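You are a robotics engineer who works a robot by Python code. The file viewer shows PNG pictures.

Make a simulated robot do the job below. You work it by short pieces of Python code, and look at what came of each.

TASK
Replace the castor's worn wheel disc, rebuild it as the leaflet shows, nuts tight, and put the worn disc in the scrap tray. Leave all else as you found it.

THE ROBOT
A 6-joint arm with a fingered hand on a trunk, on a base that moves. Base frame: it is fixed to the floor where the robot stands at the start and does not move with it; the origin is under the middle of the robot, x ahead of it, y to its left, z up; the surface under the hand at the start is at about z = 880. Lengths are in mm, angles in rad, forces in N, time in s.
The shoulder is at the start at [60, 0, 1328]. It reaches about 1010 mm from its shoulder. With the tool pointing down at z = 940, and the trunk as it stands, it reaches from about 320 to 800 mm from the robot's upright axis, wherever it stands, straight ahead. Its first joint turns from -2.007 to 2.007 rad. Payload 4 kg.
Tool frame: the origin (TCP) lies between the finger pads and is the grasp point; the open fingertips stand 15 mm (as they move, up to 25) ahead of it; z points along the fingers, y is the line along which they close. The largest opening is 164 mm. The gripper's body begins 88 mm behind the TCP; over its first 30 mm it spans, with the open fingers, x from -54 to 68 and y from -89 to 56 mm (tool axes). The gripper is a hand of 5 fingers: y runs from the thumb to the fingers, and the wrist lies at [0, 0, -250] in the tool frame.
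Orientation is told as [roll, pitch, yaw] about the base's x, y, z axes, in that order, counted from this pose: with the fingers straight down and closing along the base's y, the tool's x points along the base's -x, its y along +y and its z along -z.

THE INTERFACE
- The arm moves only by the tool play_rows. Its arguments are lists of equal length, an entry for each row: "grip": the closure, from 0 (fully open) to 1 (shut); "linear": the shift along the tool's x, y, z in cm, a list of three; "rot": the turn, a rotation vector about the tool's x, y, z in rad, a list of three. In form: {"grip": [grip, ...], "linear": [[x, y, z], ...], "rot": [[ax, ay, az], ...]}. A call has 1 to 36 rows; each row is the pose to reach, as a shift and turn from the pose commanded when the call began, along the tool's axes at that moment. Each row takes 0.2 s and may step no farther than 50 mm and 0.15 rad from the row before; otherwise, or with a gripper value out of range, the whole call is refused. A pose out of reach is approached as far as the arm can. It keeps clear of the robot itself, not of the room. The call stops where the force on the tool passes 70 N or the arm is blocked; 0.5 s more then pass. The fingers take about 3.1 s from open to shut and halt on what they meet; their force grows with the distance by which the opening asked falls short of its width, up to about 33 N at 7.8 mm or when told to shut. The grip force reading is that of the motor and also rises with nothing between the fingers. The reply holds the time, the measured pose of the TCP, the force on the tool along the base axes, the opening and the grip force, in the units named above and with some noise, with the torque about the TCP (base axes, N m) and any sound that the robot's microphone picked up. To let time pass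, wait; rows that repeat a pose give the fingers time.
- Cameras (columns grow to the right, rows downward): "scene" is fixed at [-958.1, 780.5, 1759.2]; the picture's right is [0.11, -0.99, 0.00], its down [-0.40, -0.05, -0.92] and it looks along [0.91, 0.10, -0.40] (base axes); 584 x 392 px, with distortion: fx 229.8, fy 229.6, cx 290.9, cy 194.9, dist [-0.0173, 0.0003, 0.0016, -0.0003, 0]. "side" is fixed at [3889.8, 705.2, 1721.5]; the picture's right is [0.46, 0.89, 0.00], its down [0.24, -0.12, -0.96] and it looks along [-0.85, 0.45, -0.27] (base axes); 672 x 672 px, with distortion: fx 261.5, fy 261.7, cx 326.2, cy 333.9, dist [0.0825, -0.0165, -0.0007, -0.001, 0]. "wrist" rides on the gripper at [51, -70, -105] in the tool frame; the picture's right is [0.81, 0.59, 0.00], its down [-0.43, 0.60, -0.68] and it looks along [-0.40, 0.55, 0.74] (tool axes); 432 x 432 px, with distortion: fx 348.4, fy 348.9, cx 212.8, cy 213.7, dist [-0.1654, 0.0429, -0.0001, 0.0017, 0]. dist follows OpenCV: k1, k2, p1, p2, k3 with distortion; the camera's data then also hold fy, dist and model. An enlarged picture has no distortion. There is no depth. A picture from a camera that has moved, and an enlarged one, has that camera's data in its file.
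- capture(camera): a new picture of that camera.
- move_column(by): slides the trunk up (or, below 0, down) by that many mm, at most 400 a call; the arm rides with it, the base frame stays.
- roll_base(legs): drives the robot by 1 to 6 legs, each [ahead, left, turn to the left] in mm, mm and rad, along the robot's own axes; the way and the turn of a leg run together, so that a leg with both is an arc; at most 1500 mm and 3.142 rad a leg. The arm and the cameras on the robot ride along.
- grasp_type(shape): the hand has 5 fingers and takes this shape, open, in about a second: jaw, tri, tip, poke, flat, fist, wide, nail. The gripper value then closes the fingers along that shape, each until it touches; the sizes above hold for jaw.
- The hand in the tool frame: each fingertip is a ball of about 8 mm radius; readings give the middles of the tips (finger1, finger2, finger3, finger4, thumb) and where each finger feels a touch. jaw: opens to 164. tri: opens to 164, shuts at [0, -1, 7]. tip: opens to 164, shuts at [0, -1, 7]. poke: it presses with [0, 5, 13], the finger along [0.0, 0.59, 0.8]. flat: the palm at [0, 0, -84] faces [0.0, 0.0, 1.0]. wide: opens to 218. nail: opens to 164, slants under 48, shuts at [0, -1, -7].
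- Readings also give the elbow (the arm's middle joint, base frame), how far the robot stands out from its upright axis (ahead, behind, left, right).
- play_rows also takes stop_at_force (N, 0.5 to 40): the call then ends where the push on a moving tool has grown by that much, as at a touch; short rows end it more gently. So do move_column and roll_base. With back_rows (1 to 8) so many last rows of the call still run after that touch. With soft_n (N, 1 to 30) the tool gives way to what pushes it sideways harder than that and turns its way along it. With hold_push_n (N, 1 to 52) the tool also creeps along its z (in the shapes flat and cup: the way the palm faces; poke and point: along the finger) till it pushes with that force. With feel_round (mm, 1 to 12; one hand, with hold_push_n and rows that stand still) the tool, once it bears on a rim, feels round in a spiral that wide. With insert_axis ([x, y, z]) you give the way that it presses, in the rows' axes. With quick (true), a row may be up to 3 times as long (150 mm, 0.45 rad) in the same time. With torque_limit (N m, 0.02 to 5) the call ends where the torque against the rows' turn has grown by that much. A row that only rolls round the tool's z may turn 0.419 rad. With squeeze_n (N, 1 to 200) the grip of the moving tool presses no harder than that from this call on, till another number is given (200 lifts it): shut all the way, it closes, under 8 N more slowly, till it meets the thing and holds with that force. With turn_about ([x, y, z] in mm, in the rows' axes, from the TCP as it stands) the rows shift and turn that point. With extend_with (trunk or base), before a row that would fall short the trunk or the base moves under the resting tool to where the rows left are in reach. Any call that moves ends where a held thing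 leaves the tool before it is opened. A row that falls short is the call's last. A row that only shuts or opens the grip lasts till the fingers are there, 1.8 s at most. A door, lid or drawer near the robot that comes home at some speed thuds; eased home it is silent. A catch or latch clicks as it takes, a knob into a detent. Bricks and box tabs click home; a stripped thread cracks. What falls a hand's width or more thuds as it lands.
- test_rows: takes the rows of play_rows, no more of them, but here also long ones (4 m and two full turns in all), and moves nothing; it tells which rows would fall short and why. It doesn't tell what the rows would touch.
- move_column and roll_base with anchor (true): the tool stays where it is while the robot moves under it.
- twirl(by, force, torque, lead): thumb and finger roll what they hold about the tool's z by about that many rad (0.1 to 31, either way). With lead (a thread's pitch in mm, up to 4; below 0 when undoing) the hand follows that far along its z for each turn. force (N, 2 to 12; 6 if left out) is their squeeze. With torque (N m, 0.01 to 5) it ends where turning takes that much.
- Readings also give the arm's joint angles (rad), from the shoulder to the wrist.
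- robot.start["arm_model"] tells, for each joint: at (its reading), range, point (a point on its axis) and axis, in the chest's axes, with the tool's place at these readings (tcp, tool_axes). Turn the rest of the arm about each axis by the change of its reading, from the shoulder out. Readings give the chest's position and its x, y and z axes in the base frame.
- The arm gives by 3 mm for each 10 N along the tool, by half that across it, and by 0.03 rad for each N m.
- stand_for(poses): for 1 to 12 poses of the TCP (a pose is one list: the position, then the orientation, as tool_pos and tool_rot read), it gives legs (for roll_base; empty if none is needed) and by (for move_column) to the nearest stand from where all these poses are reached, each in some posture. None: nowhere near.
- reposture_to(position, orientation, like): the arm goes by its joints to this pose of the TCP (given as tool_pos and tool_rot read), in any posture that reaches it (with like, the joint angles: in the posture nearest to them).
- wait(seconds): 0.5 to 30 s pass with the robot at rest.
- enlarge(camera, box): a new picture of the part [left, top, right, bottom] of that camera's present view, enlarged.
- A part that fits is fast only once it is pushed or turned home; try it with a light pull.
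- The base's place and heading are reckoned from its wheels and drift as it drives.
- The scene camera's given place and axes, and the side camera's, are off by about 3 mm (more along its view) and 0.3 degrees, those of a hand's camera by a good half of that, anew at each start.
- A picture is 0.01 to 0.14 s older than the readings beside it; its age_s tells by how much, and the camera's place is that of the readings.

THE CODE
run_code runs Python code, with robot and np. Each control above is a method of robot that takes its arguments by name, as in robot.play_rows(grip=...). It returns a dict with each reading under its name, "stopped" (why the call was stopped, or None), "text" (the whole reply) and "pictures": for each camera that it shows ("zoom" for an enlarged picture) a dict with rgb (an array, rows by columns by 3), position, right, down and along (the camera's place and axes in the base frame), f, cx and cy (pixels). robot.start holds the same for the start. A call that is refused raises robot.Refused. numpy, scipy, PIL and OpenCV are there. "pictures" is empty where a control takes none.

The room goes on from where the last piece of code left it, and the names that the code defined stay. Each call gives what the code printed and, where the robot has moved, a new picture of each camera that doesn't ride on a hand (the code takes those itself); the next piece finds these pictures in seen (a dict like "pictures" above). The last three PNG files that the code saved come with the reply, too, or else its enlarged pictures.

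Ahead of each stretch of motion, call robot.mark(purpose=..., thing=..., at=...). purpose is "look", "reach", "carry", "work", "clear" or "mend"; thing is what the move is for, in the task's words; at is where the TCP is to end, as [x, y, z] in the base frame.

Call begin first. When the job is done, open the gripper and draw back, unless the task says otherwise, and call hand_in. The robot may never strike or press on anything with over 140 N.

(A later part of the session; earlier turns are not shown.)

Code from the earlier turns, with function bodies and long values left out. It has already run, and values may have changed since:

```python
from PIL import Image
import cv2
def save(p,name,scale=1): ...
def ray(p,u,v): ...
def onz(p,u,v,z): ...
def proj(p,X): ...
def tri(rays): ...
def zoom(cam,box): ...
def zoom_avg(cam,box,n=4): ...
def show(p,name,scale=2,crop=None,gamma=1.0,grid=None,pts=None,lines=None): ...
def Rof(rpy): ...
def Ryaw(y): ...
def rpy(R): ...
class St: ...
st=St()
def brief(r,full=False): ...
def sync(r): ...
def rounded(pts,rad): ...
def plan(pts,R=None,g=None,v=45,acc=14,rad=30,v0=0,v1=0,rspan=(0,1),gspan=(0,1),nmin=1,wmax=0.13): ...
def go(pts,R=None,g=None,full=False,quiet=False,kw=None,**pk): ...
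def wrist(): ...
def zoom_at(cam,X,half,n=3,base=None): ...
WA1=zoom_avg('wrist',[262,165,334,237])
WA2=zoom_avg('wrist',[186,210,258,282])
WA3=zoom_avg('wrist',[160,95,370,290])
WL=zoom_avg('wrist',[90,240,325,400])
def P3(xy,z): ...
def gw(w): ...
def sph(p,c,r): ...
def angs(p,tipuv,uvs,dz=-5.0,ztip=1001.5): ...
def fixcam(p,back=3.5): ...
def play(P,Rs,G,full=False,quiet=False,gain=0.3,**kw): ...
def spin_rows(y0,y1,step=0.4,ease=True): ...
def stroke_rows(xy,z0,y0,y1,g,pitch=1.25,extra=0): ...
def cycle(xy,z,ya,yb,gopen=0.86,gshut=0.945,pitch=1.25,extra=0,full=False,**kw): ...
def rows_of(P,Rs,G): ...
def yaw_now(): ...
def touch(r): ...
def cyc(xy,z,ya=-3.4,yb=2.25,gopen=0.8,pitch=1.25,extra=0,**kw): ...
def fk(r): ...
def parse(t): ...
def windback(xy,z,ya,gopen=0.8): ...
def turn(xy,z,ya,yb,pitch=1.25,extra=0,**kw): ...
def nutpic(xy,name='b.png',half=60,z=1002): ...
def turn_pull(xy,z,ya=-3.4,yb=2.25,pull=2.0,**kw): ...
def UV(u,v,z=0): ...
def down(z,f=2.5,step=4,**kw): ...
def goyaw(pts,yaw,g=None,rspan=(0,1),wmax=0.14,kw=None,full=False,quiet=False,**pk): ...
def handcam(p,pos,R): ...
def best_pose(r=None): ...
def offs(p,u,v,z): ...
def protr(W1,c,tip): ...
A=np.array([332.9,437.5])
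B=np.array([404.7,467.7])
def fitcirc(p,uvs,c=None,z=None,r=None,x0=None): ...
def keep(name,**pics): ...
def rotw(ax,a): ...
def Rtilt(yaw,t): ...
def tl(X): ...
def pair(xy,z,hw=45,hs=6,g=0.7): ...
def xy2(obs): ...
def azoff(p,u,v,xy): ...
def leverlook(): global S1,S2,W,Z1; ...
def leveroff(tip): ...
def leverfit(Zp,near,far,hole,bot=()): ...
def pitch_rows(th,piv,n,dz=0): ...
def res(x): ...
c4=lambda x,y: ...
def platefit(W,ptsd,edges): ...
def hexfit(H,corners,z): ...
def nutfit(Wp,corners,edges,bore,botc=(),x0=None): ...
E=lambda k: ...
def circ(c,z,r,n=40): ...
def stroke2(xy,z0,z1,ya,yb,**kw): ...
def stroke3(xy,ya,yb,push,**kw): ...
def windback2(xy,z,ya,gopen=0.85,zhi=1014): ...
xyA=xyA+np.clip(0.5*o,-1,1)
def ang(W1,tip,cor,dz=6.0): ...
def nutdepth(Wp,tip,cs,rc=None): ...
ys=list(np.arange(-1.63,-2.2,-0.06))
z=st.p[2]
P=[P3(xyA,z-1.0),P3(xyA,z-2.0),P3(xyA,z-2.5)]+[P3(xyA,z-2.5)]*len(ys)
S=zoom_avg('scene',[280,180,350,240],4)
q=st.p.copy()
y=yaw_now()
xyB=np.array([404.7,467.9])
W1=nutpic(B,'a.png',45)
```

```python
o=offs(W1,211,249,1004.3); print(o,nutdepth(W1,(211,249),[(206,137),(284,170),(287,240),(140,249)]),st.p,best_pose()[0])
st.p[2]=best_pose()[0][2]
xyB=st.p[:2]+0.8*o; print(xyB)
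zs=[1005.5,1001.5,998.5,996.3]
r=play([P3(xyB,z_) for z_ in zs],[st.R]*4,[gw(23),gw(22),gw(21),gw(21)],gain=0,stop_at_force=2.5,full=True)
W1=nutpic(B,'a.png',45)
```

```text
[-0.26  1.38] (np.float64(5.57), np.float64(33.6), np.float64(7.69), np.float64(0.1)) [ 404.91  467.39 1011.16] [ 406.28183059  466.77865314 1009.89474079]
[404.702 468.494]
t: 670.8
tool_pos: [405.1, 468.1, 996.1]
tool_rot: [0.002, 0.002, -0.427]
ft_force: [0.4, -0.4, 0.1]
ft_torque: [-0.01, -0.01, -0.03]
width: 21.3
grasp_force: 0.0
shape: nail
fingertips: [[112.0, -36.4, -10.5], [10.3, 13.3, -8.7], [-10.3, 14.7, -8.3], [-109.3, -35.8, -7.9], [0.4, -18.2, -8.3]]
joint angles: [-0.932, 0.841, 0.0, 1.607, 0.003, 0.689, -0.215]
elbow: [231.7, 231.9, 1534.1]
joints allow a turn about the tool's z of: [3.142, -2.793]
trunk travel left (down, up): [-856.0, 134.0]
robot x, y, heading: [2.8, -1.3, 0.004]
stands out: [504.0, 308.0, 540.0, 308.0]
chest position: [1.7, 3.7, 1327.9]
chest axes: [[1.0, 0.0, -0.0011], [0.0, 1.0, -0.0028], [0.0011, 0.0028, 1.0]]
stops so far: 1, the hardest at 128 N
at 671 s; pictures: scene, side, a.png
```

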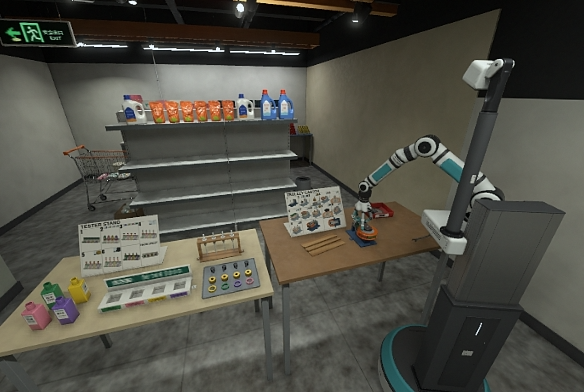

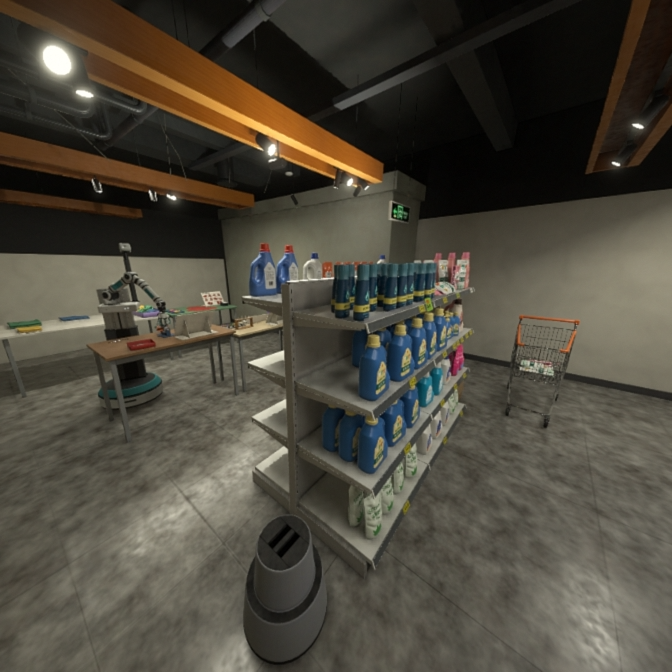

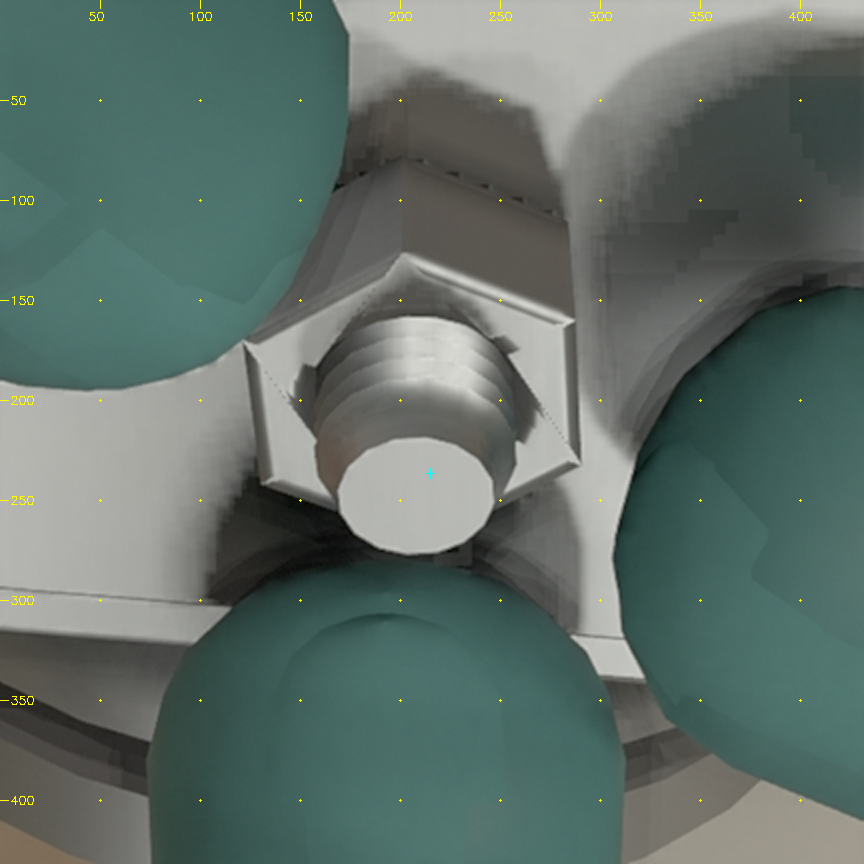

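```python
print(offs(W1,208,247.5,1004.3),nutdepth(W1,(208,247.5),[(202,127),(287,161),(290,232),(131,242),(122,171)]))
WB_0=W1
robot.mark(purpose="work", thing="second nut, tighten", at=[405,468,996])
y=yaw_now(); ys=list(np.arange(y-0.04,-1.96,-0.07)); z=st.p[2]
P=[st.p.copy()]+[P3(xyB,z-3.0*min(1,(i+1)/3)) for i in range(len(ys))]
r=play(P,[st.R]+[Ryaw(v) for v in ys],[1.0]*len(P),gain=0,squeeze_n=20,torque_limit=0.15,full=True)
W1=nutpic(B,'a.png',45)
```

```text
[0.24 1.25] (np.float64(5.64), np.float64(33.8), np.float64(7.75), np.float64(0.11))
t: 678.0
tool_pos: [404.7, 469.6, 996.4]
tool_rot: [0.003, -0.002, -1.857]
ft_force: [-0.1, 0.2, 1.9]
ft_torque: [-0.03, -0.05, 0.07]
width: 8.1
grasp_force: 19.9
shape: nail
fingertips: [[88.5, -29.2, 4.9], [3.9, 12.1, -8.0], [-10.2, 10.2, -7.4], [-99.4, -32.3, 1.0], [0.1, -10.7, -8.4]]
touch: [-, [2.3, 6.8, -2.4], [-5.0, 6.6, -2.3], -, [0.9, -7.2, -2.2]]
joint angles: [-0.937, 0.845, 0.0, 1.6, -0.003, 0.695, 1.225]
elbow: [231.6, 234.7, 1532.3]
joints allow a turn about the tool's z of: [1.745, -4.189]
trunk travel left (down, up): [-856.0, 134.0]
robot x, y, heading: [2.8, -1.3, 0.004]
stands out: [472.0, 308.0, 573.0, 308.0]
chest position: [1.6, 3.6, 1327.8]
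chest axes: [[1.0, -0.0002, -0.001], [0.0002, 1.0, -0.0027], [0.001, 0.0027, 1.0]]
stops so far: 1, the hardest at 128 N
stopped in row 23: the torque grew by the amount asked; the commanded pose is now the measured one
at 678 s; pictures: scene, side, a.png
```

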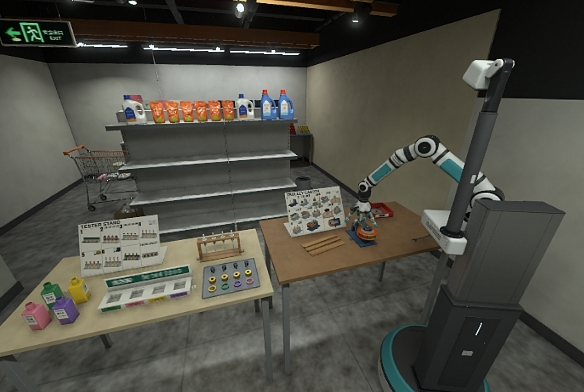

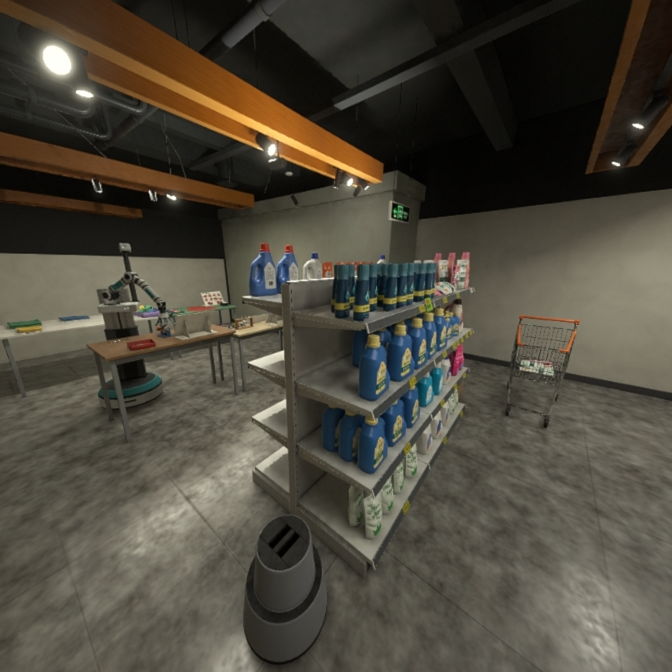

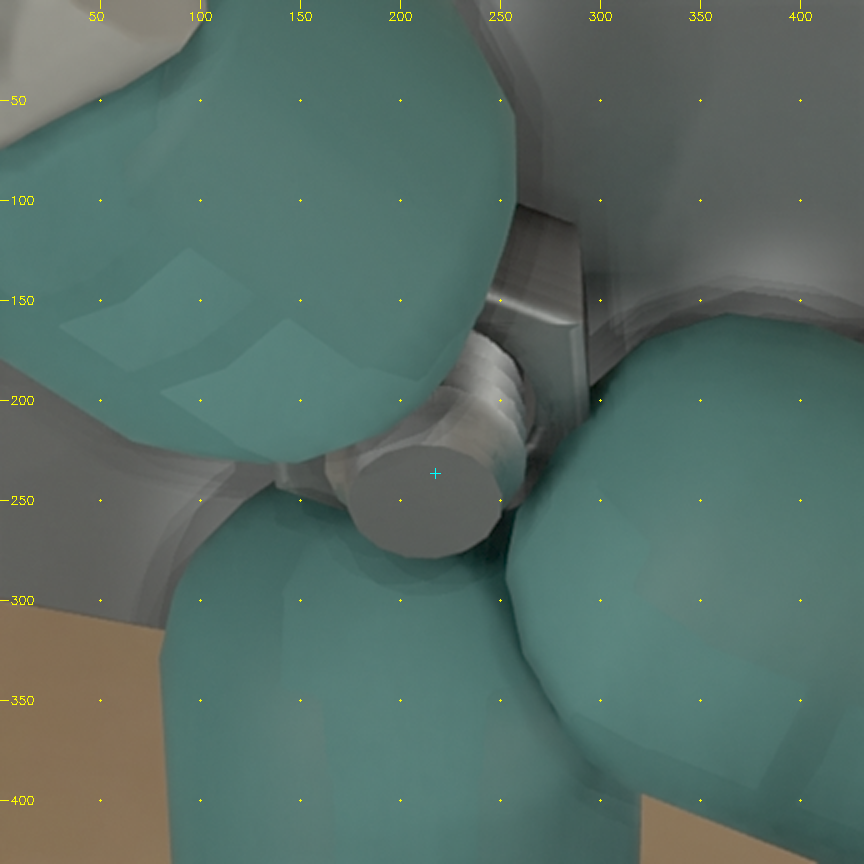

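```python
WB_1=W1
print(nutdepth(W1,(212.5,250.5),[(292,161),(138,244)]),nutdepth(W1,(212.5,250.5),[(292,161)],7.65))
for k in ['WG2','WG3','WF1','WL1','WH1','WH2']:
    v=globals()[k]; print(k,proj(fixcam(v),[P3(B,1004.3)]).round(0))
print(proj(fixcam(WA1),[P3(B,1004.3),P3(A,1004.3)]),proj(fixcam(WA2),[P3(B,1004.3),P3(A,1004.3)]))
show(fixcam(WA2),'a.png',2,gamma=0.6,grid=50); show(fixcam(WA1),'b.png',2,gamma=0.6,grid=50)
```

```text
(np.float64(5.83), np.float64(13.0), np.float64(7.93), np.float64(0.01)) (np.float64(6.53), np.float64(9.3), np.float64(7.6), np.float64(0.0))
WG2 [[218. 229.]]
WG3 [[223. 231.]]
WF1 [[ 640. -960.]]
WL1 [[216. 338.]]
WH1 [[-578.  757.]]
WH2 [[214. 261.]]
[[-225.86263397  513.97266031]
 [ 218.82867805  258.20619727]] [[222.64539661 250.93211743]
 [679.22743943 -11.67335972]]
at 678 s; pictures: a.png, b.png
```

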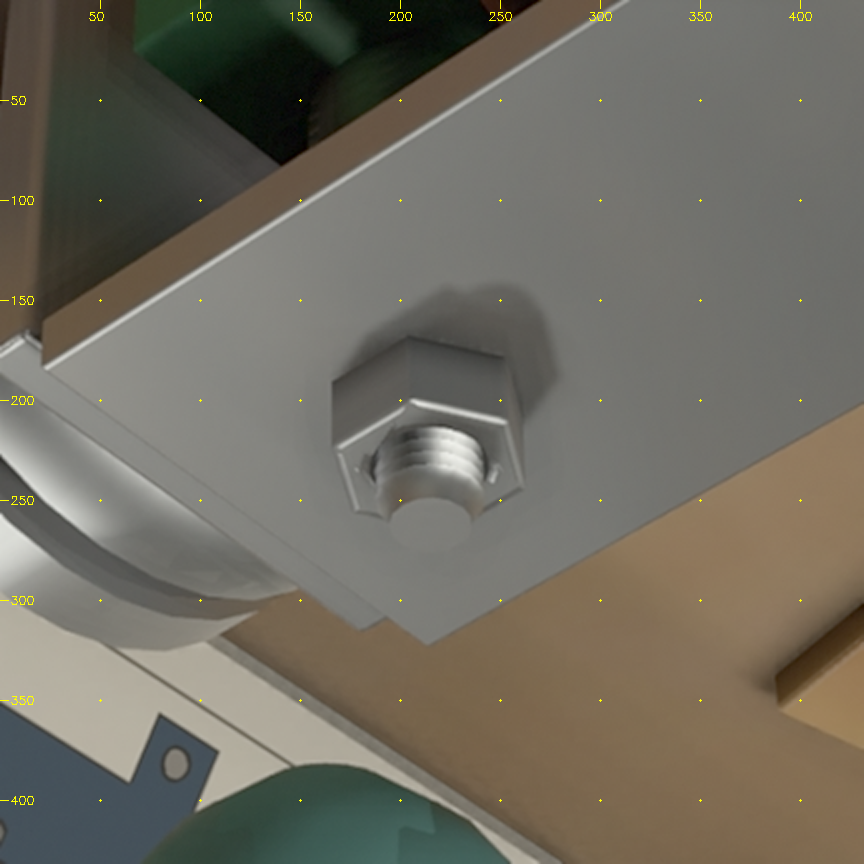

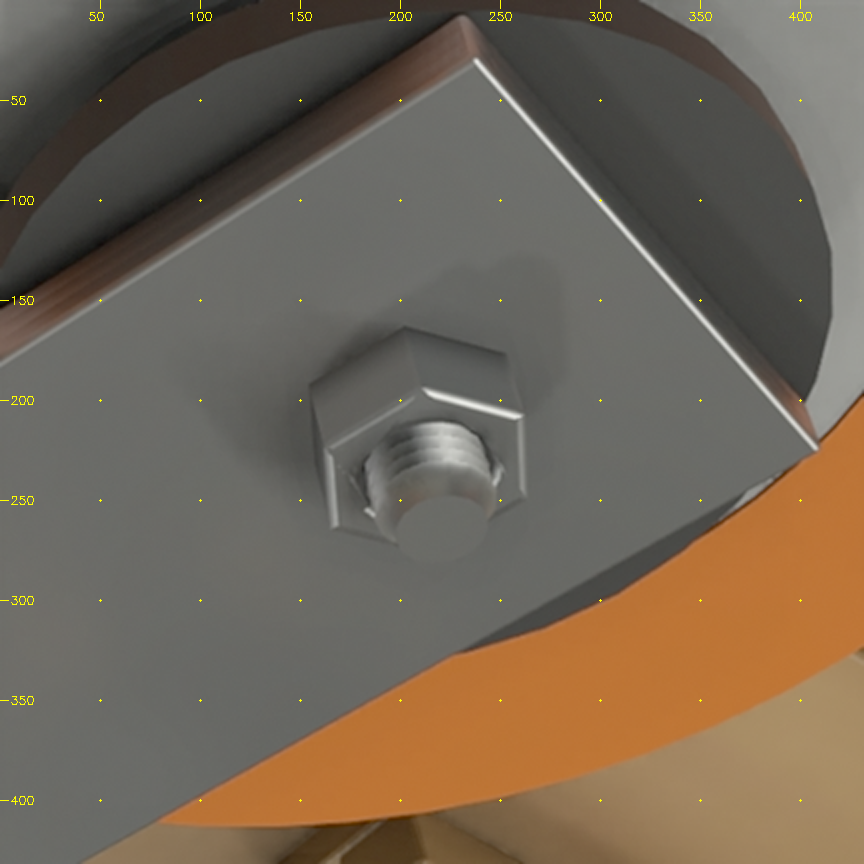

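```python
sync(st.last); y=yaw_now(); z=st.p[2]; q=st.p.copy()
ys=[y-0.03,y-0.07,y-0.11,y-0.15,y-0.19]
P=[P3(q,z-1.0),P3(q,z-2.0)]+[P3(q,z-2.5)]*3
r=play(P,[Ryaw(v) for v in ys],[1.0]*len(P),gain=0,squeeze_n=22,torque_limit=0.12,full=True)
W1=nutpic(B,'a.png',45)
```

```text
t: 679.4
tool_pos: [403.5, 467.6, 996.2]
tool_rot: [0.005, 0.005, -2.046]
ft_force: [-1.3, -4.1, 9.8]
ft_torque: [0.02, -0.03, 0.09]
width: 8.4
grasp_force: 22.1
shape: nail
fingertips: [[88.5, -29.2, 4.9], [5.7, 12.3, -6.9], [-9.8, 10.3, -7.8], [-99.4, -32.3, 1.0], [0.1, -12.5, -9.1]]
touch: [-, [3.9, 6.3, -1.0], [-3.5, 6.7, -2.5], -, [1.0, -7.2, -1.3]]
joint angles: [-0.937, 0.845, 0.0, 1.604, -0.002, 0.686, 1.415]
elbow: [231.6, 234.7, 1532.3]
joints allow a turn about the tool's z of: [1.571, -4.363]
trunk travel left (down, up): [-856.0, 134.0]
robot x, y, heading: [2.8, -1.4, 0.004]
stands out: [473.0, 308.0, 574.0, 308.0]
chest position: [0.0, 0.7, 1328.7]
chest axes: [[1.0, -0.0002, -0.0004], [0.0002, 1.0, -0.0017], [0.0004, 0.0017, 1.0]]
stops so far: 1, the hardest at 128 N
at 679 s; pictures: scene, side, a.png
```

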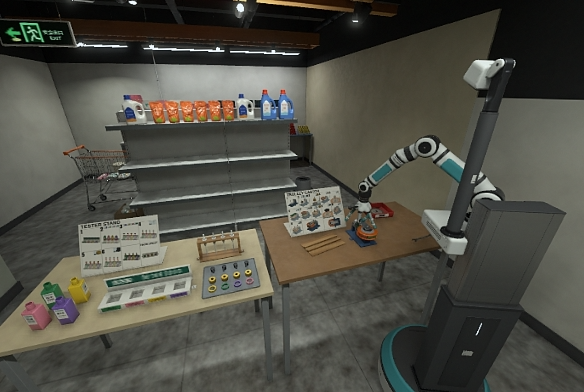

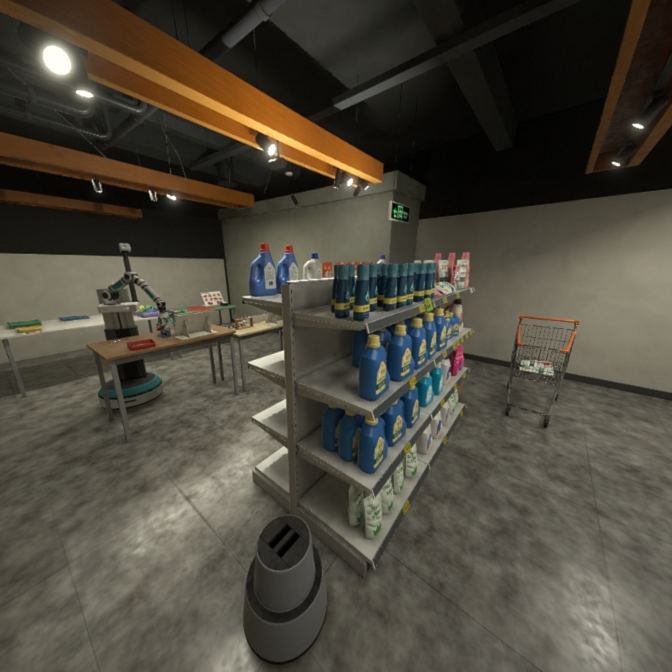

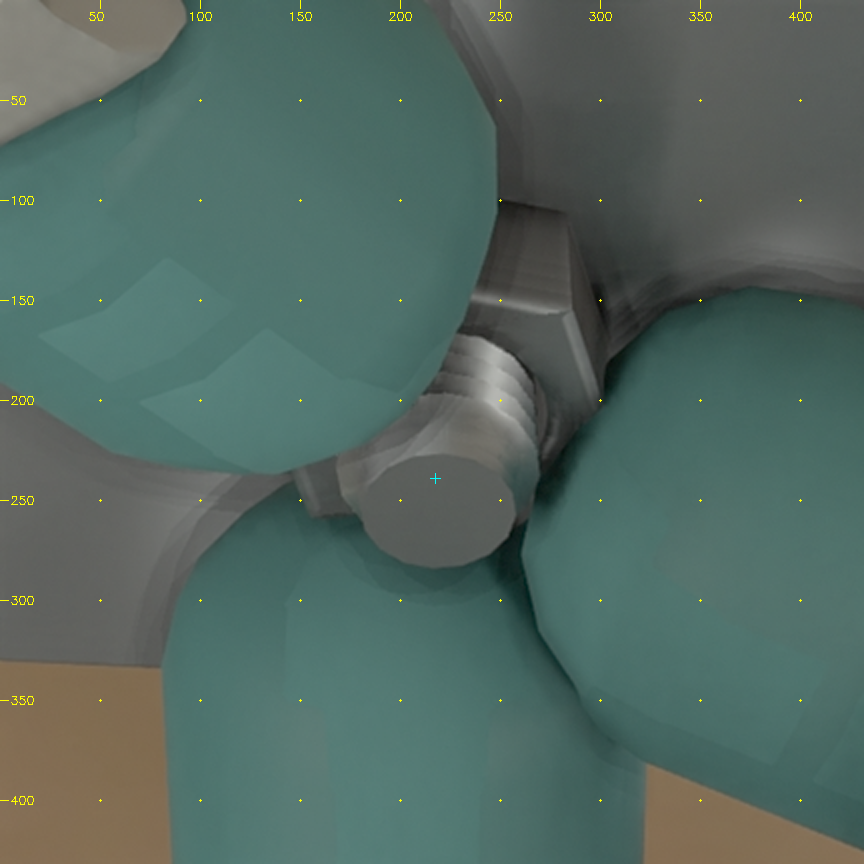

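```python
WB_2=W1
print(nutdepth(W1,(219.5,255.5),[(286,155),(155,259)]))
print('orig rear',nutdepth(WA2,(215,262),[(206,199),(254,210),(262,244),(178,256),(167,224)]))
print('orig front',nutdepth(WA1,(221,265),[(212,194),(262,207),(263,248),(166,264),(163,226)]))
```

```text
(np.float64(5.85), np.float64(12.8), np.float64(7.89), np.float64(0.03))
orig rear (np.float64(5.57), np.float64(23.3), np.float64(7.59), np.float64(0.3))
orig front (np.float64(5.77), np.float64(23.9), np.float64(7.52), np.float64(0.38))
at 679 s; pictures: none, as the robot has not moved
```

```python
robot.mark(purpose="clear", thing="castor", at=[350,440,1150])
q=st.p.copy(); R_=st.R
P=[P3(q,995.2),P3(q,996),P3(q,996.5),P3(q,998),P3(q,1003),P3(q,1013),P3(q,1030),P3(q,1052)]; G=[gw(26)]*6+[gw(40),gw(70)]
tgt=np.array([350,440.]); 
for t,z_ in [(0.12,1077),(0.32,1101),(0.56,1121),(0.78,1136),(0.93,1146),(1,1150)]:
    P.append(P3(q[:2]+(tgt-q[:2])*t,z_)); G.append(0.0)
r=play(P,[R_]*len(P),G,gain=0,full=True)
W=wrist(); show(W,'a.png',2,gamma=0.7)
S1=zoom_at('scene',P3(0.5*(A+B),950),10); show(S1,'b.png',2,gamma=0.7)
S3=zoom_avg('scene',[255,180,455,300],3); show(S3,'c.png',2,gamma=0.7)
```

```text
t: 682.6
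tool_pos: [350.8, 438.6, 1148.9]
tool_rot: [0.002, 0.004, -2.05]
ft_force: [1.0, -0.3, -0.3]
ft_torque: [0.01, 0.01, 0.0]
width: 123.4
grasp_force: 0.1
shape: nail
fingertips: [[113.2, -35.7, -11.5], [41.9, 58.9, 7.8], [-42.7, 59.5, 6.4], [-113.0, -36.4, -11.1], [0.0, -72.4, 8.4]]
joint angles: [-0.984, 0.443, 0.0, 1.824, -0.002, 0.869, 1.464]
elbow: [163.8, 155.4, 1630.9]
joints allow a turn about the tool's z of: [1.396, -4.363]
trunk travel left (down, up): [-856.0, 134.0]
robot x, y, heading: [2.8, -1.3, 0.004]
stands out: [440.0, 308.0, 568.0, 308.0]
chest position: [1.3, 2.8, 1327.8]
chest axes: [[1.0, 0.0, -0.0007], [0.0, 1.0, -0.0024], [0.0007, 0.0024, 1.0]]
stops so far: 1, the hardest at 128 N
at 683 s; pictures: scene, side, a.png, b.png, c.png
```

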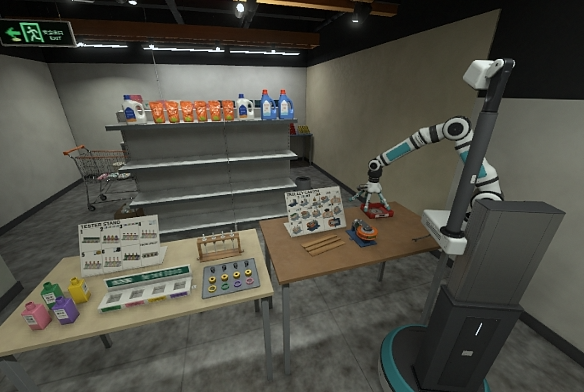

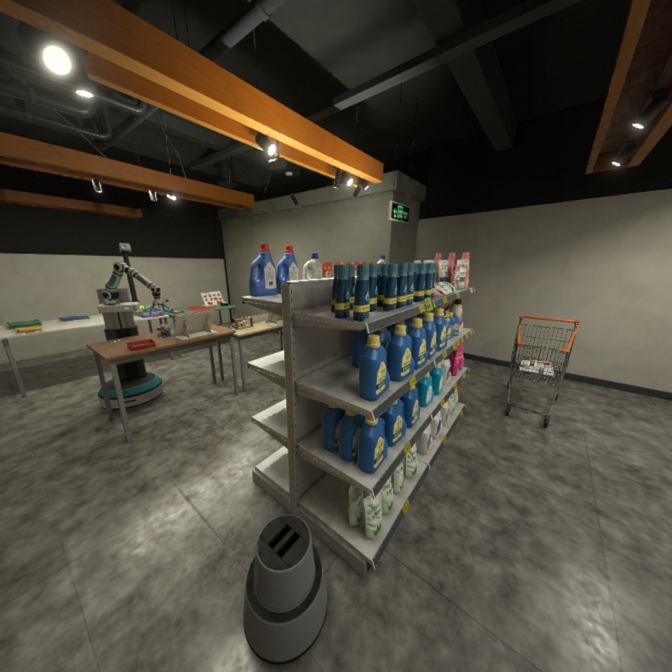

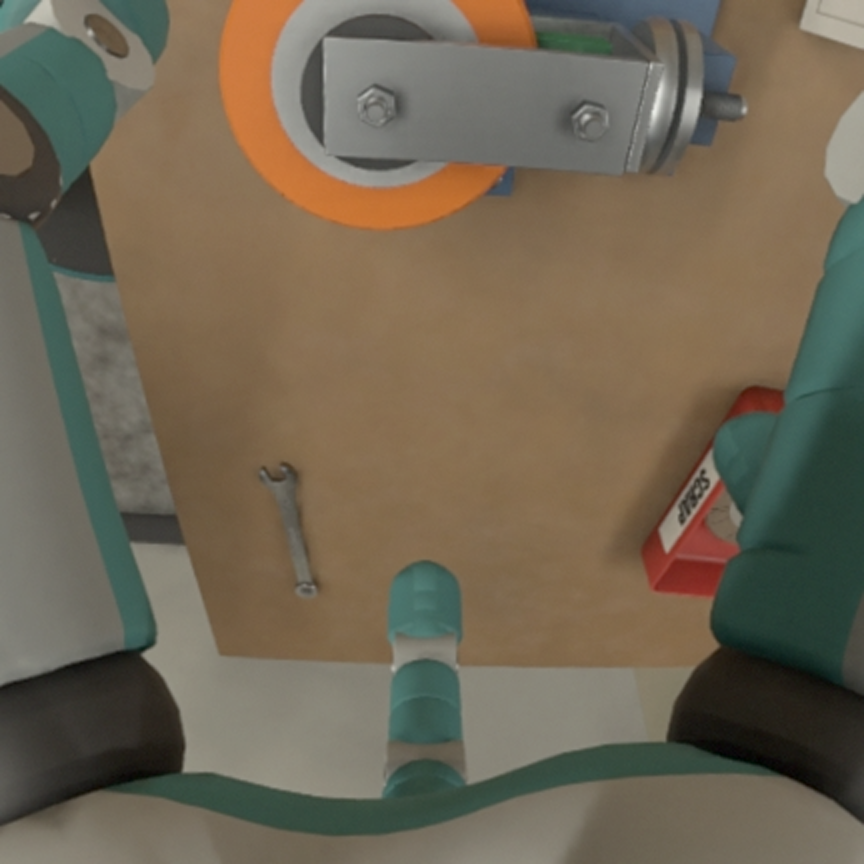

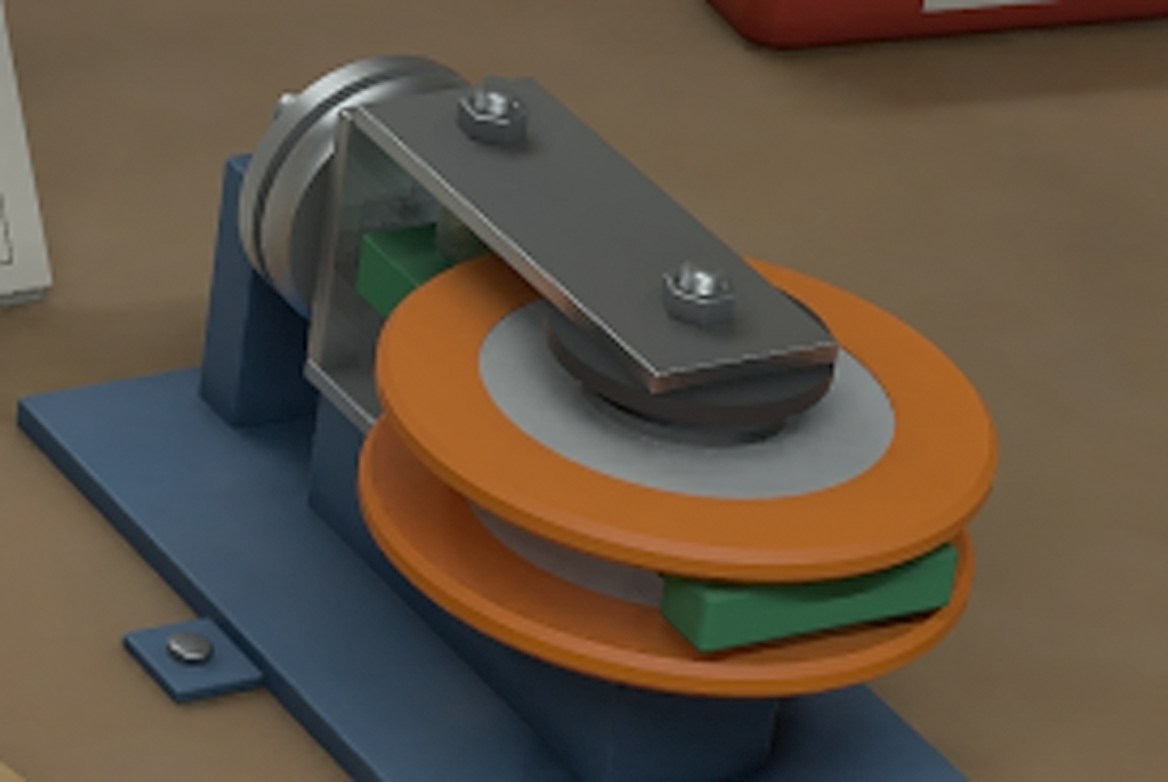

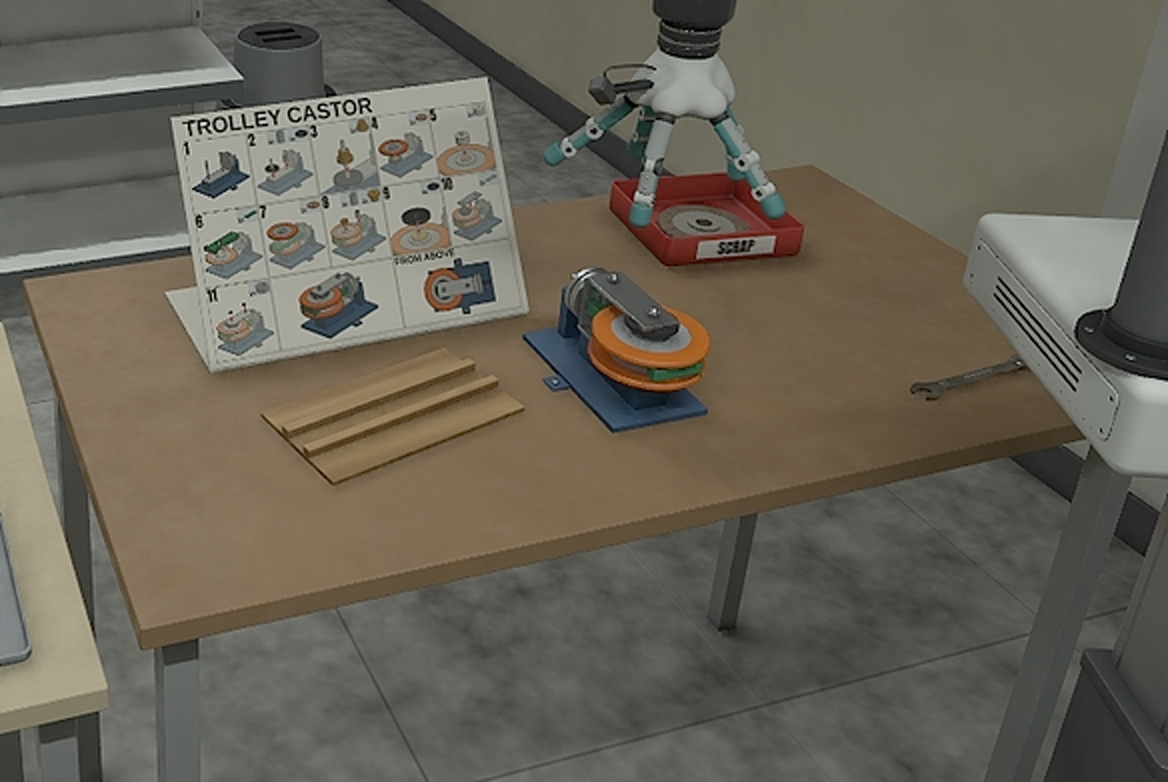

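```python
a=np.asarray(robot.start['pictures']['scene']['rgb']); b=np.asarray(robot.capture(camera='scene')['pictures']['scene']['rgb'])
cr=lambda x:cv2.resize(x[170:310,150:470],None,fx=3,fy=3,interpolation=cv2.INTER_CUBIC)
Image.fromarray(np.vstack([cr(a),cr(b)]).astype(np.uint8)).save('a.png')
W=wrist()
ZA=zoom_at('wrist',P3(A,1000),36,base=W); ZB=zoom_at('wrist',P3(B,1000),36,base=W)
Image.fromarray(np.hstack([np.asarray(ZA['rgb']),np.asarray(ZB['rgb'])]).astype(np.uint8)).save('b.png')
S2=zoom_at('side',P3(0.5*(A+B),950),8); show(S2,'c.png',1,gamma=0.7)
```

```text
at 683 s; pictures: a.png, b.png, c.png
```

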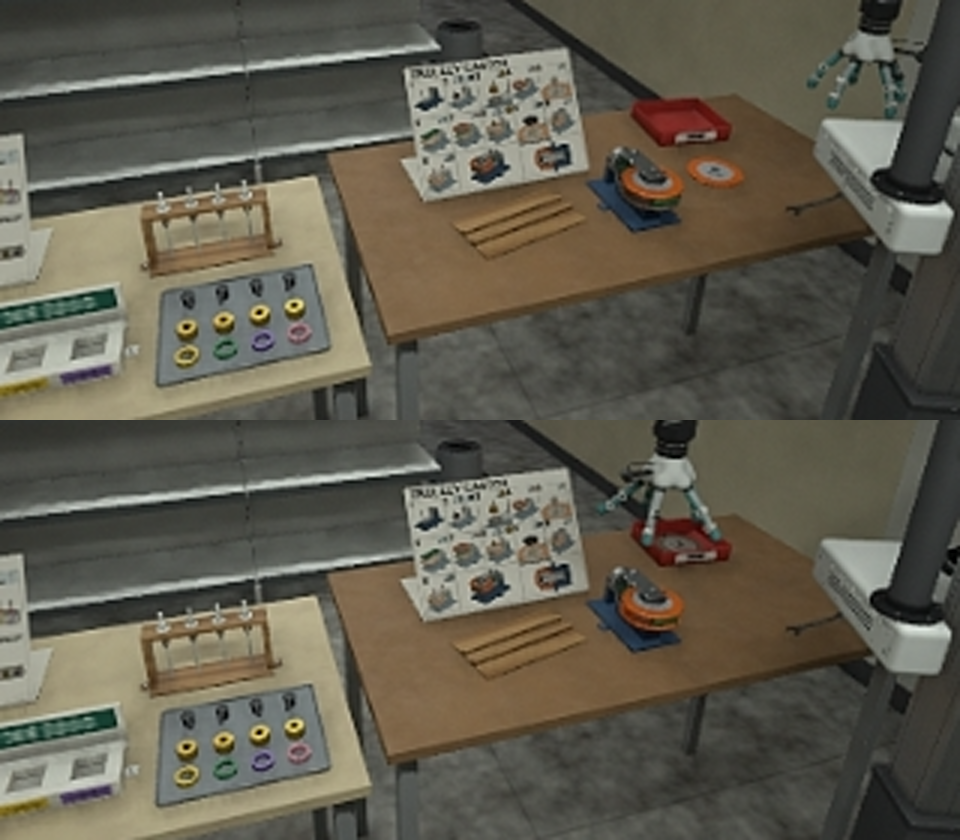

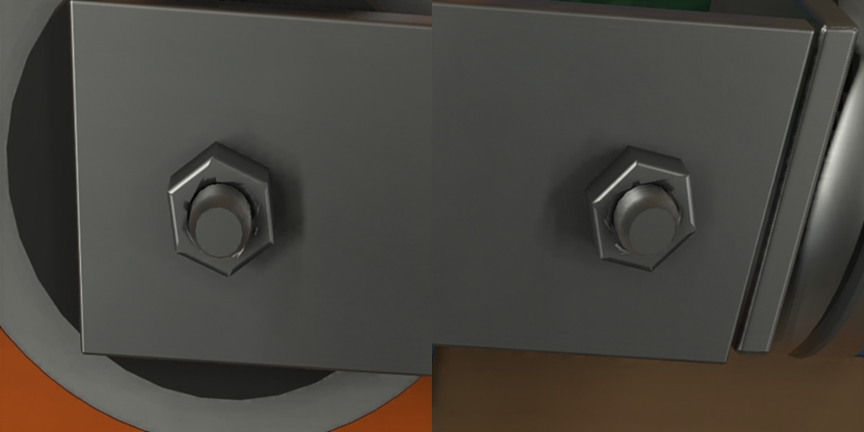

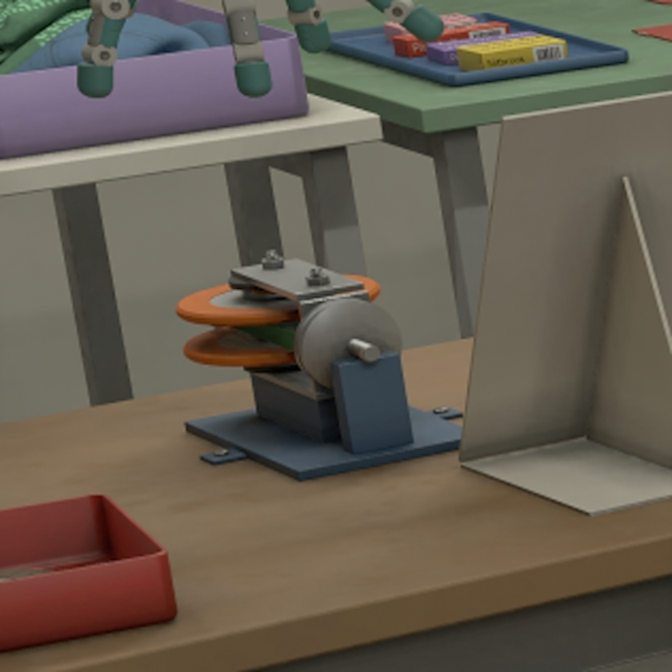

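Request:
hand_in()

```text
Handed in.
```

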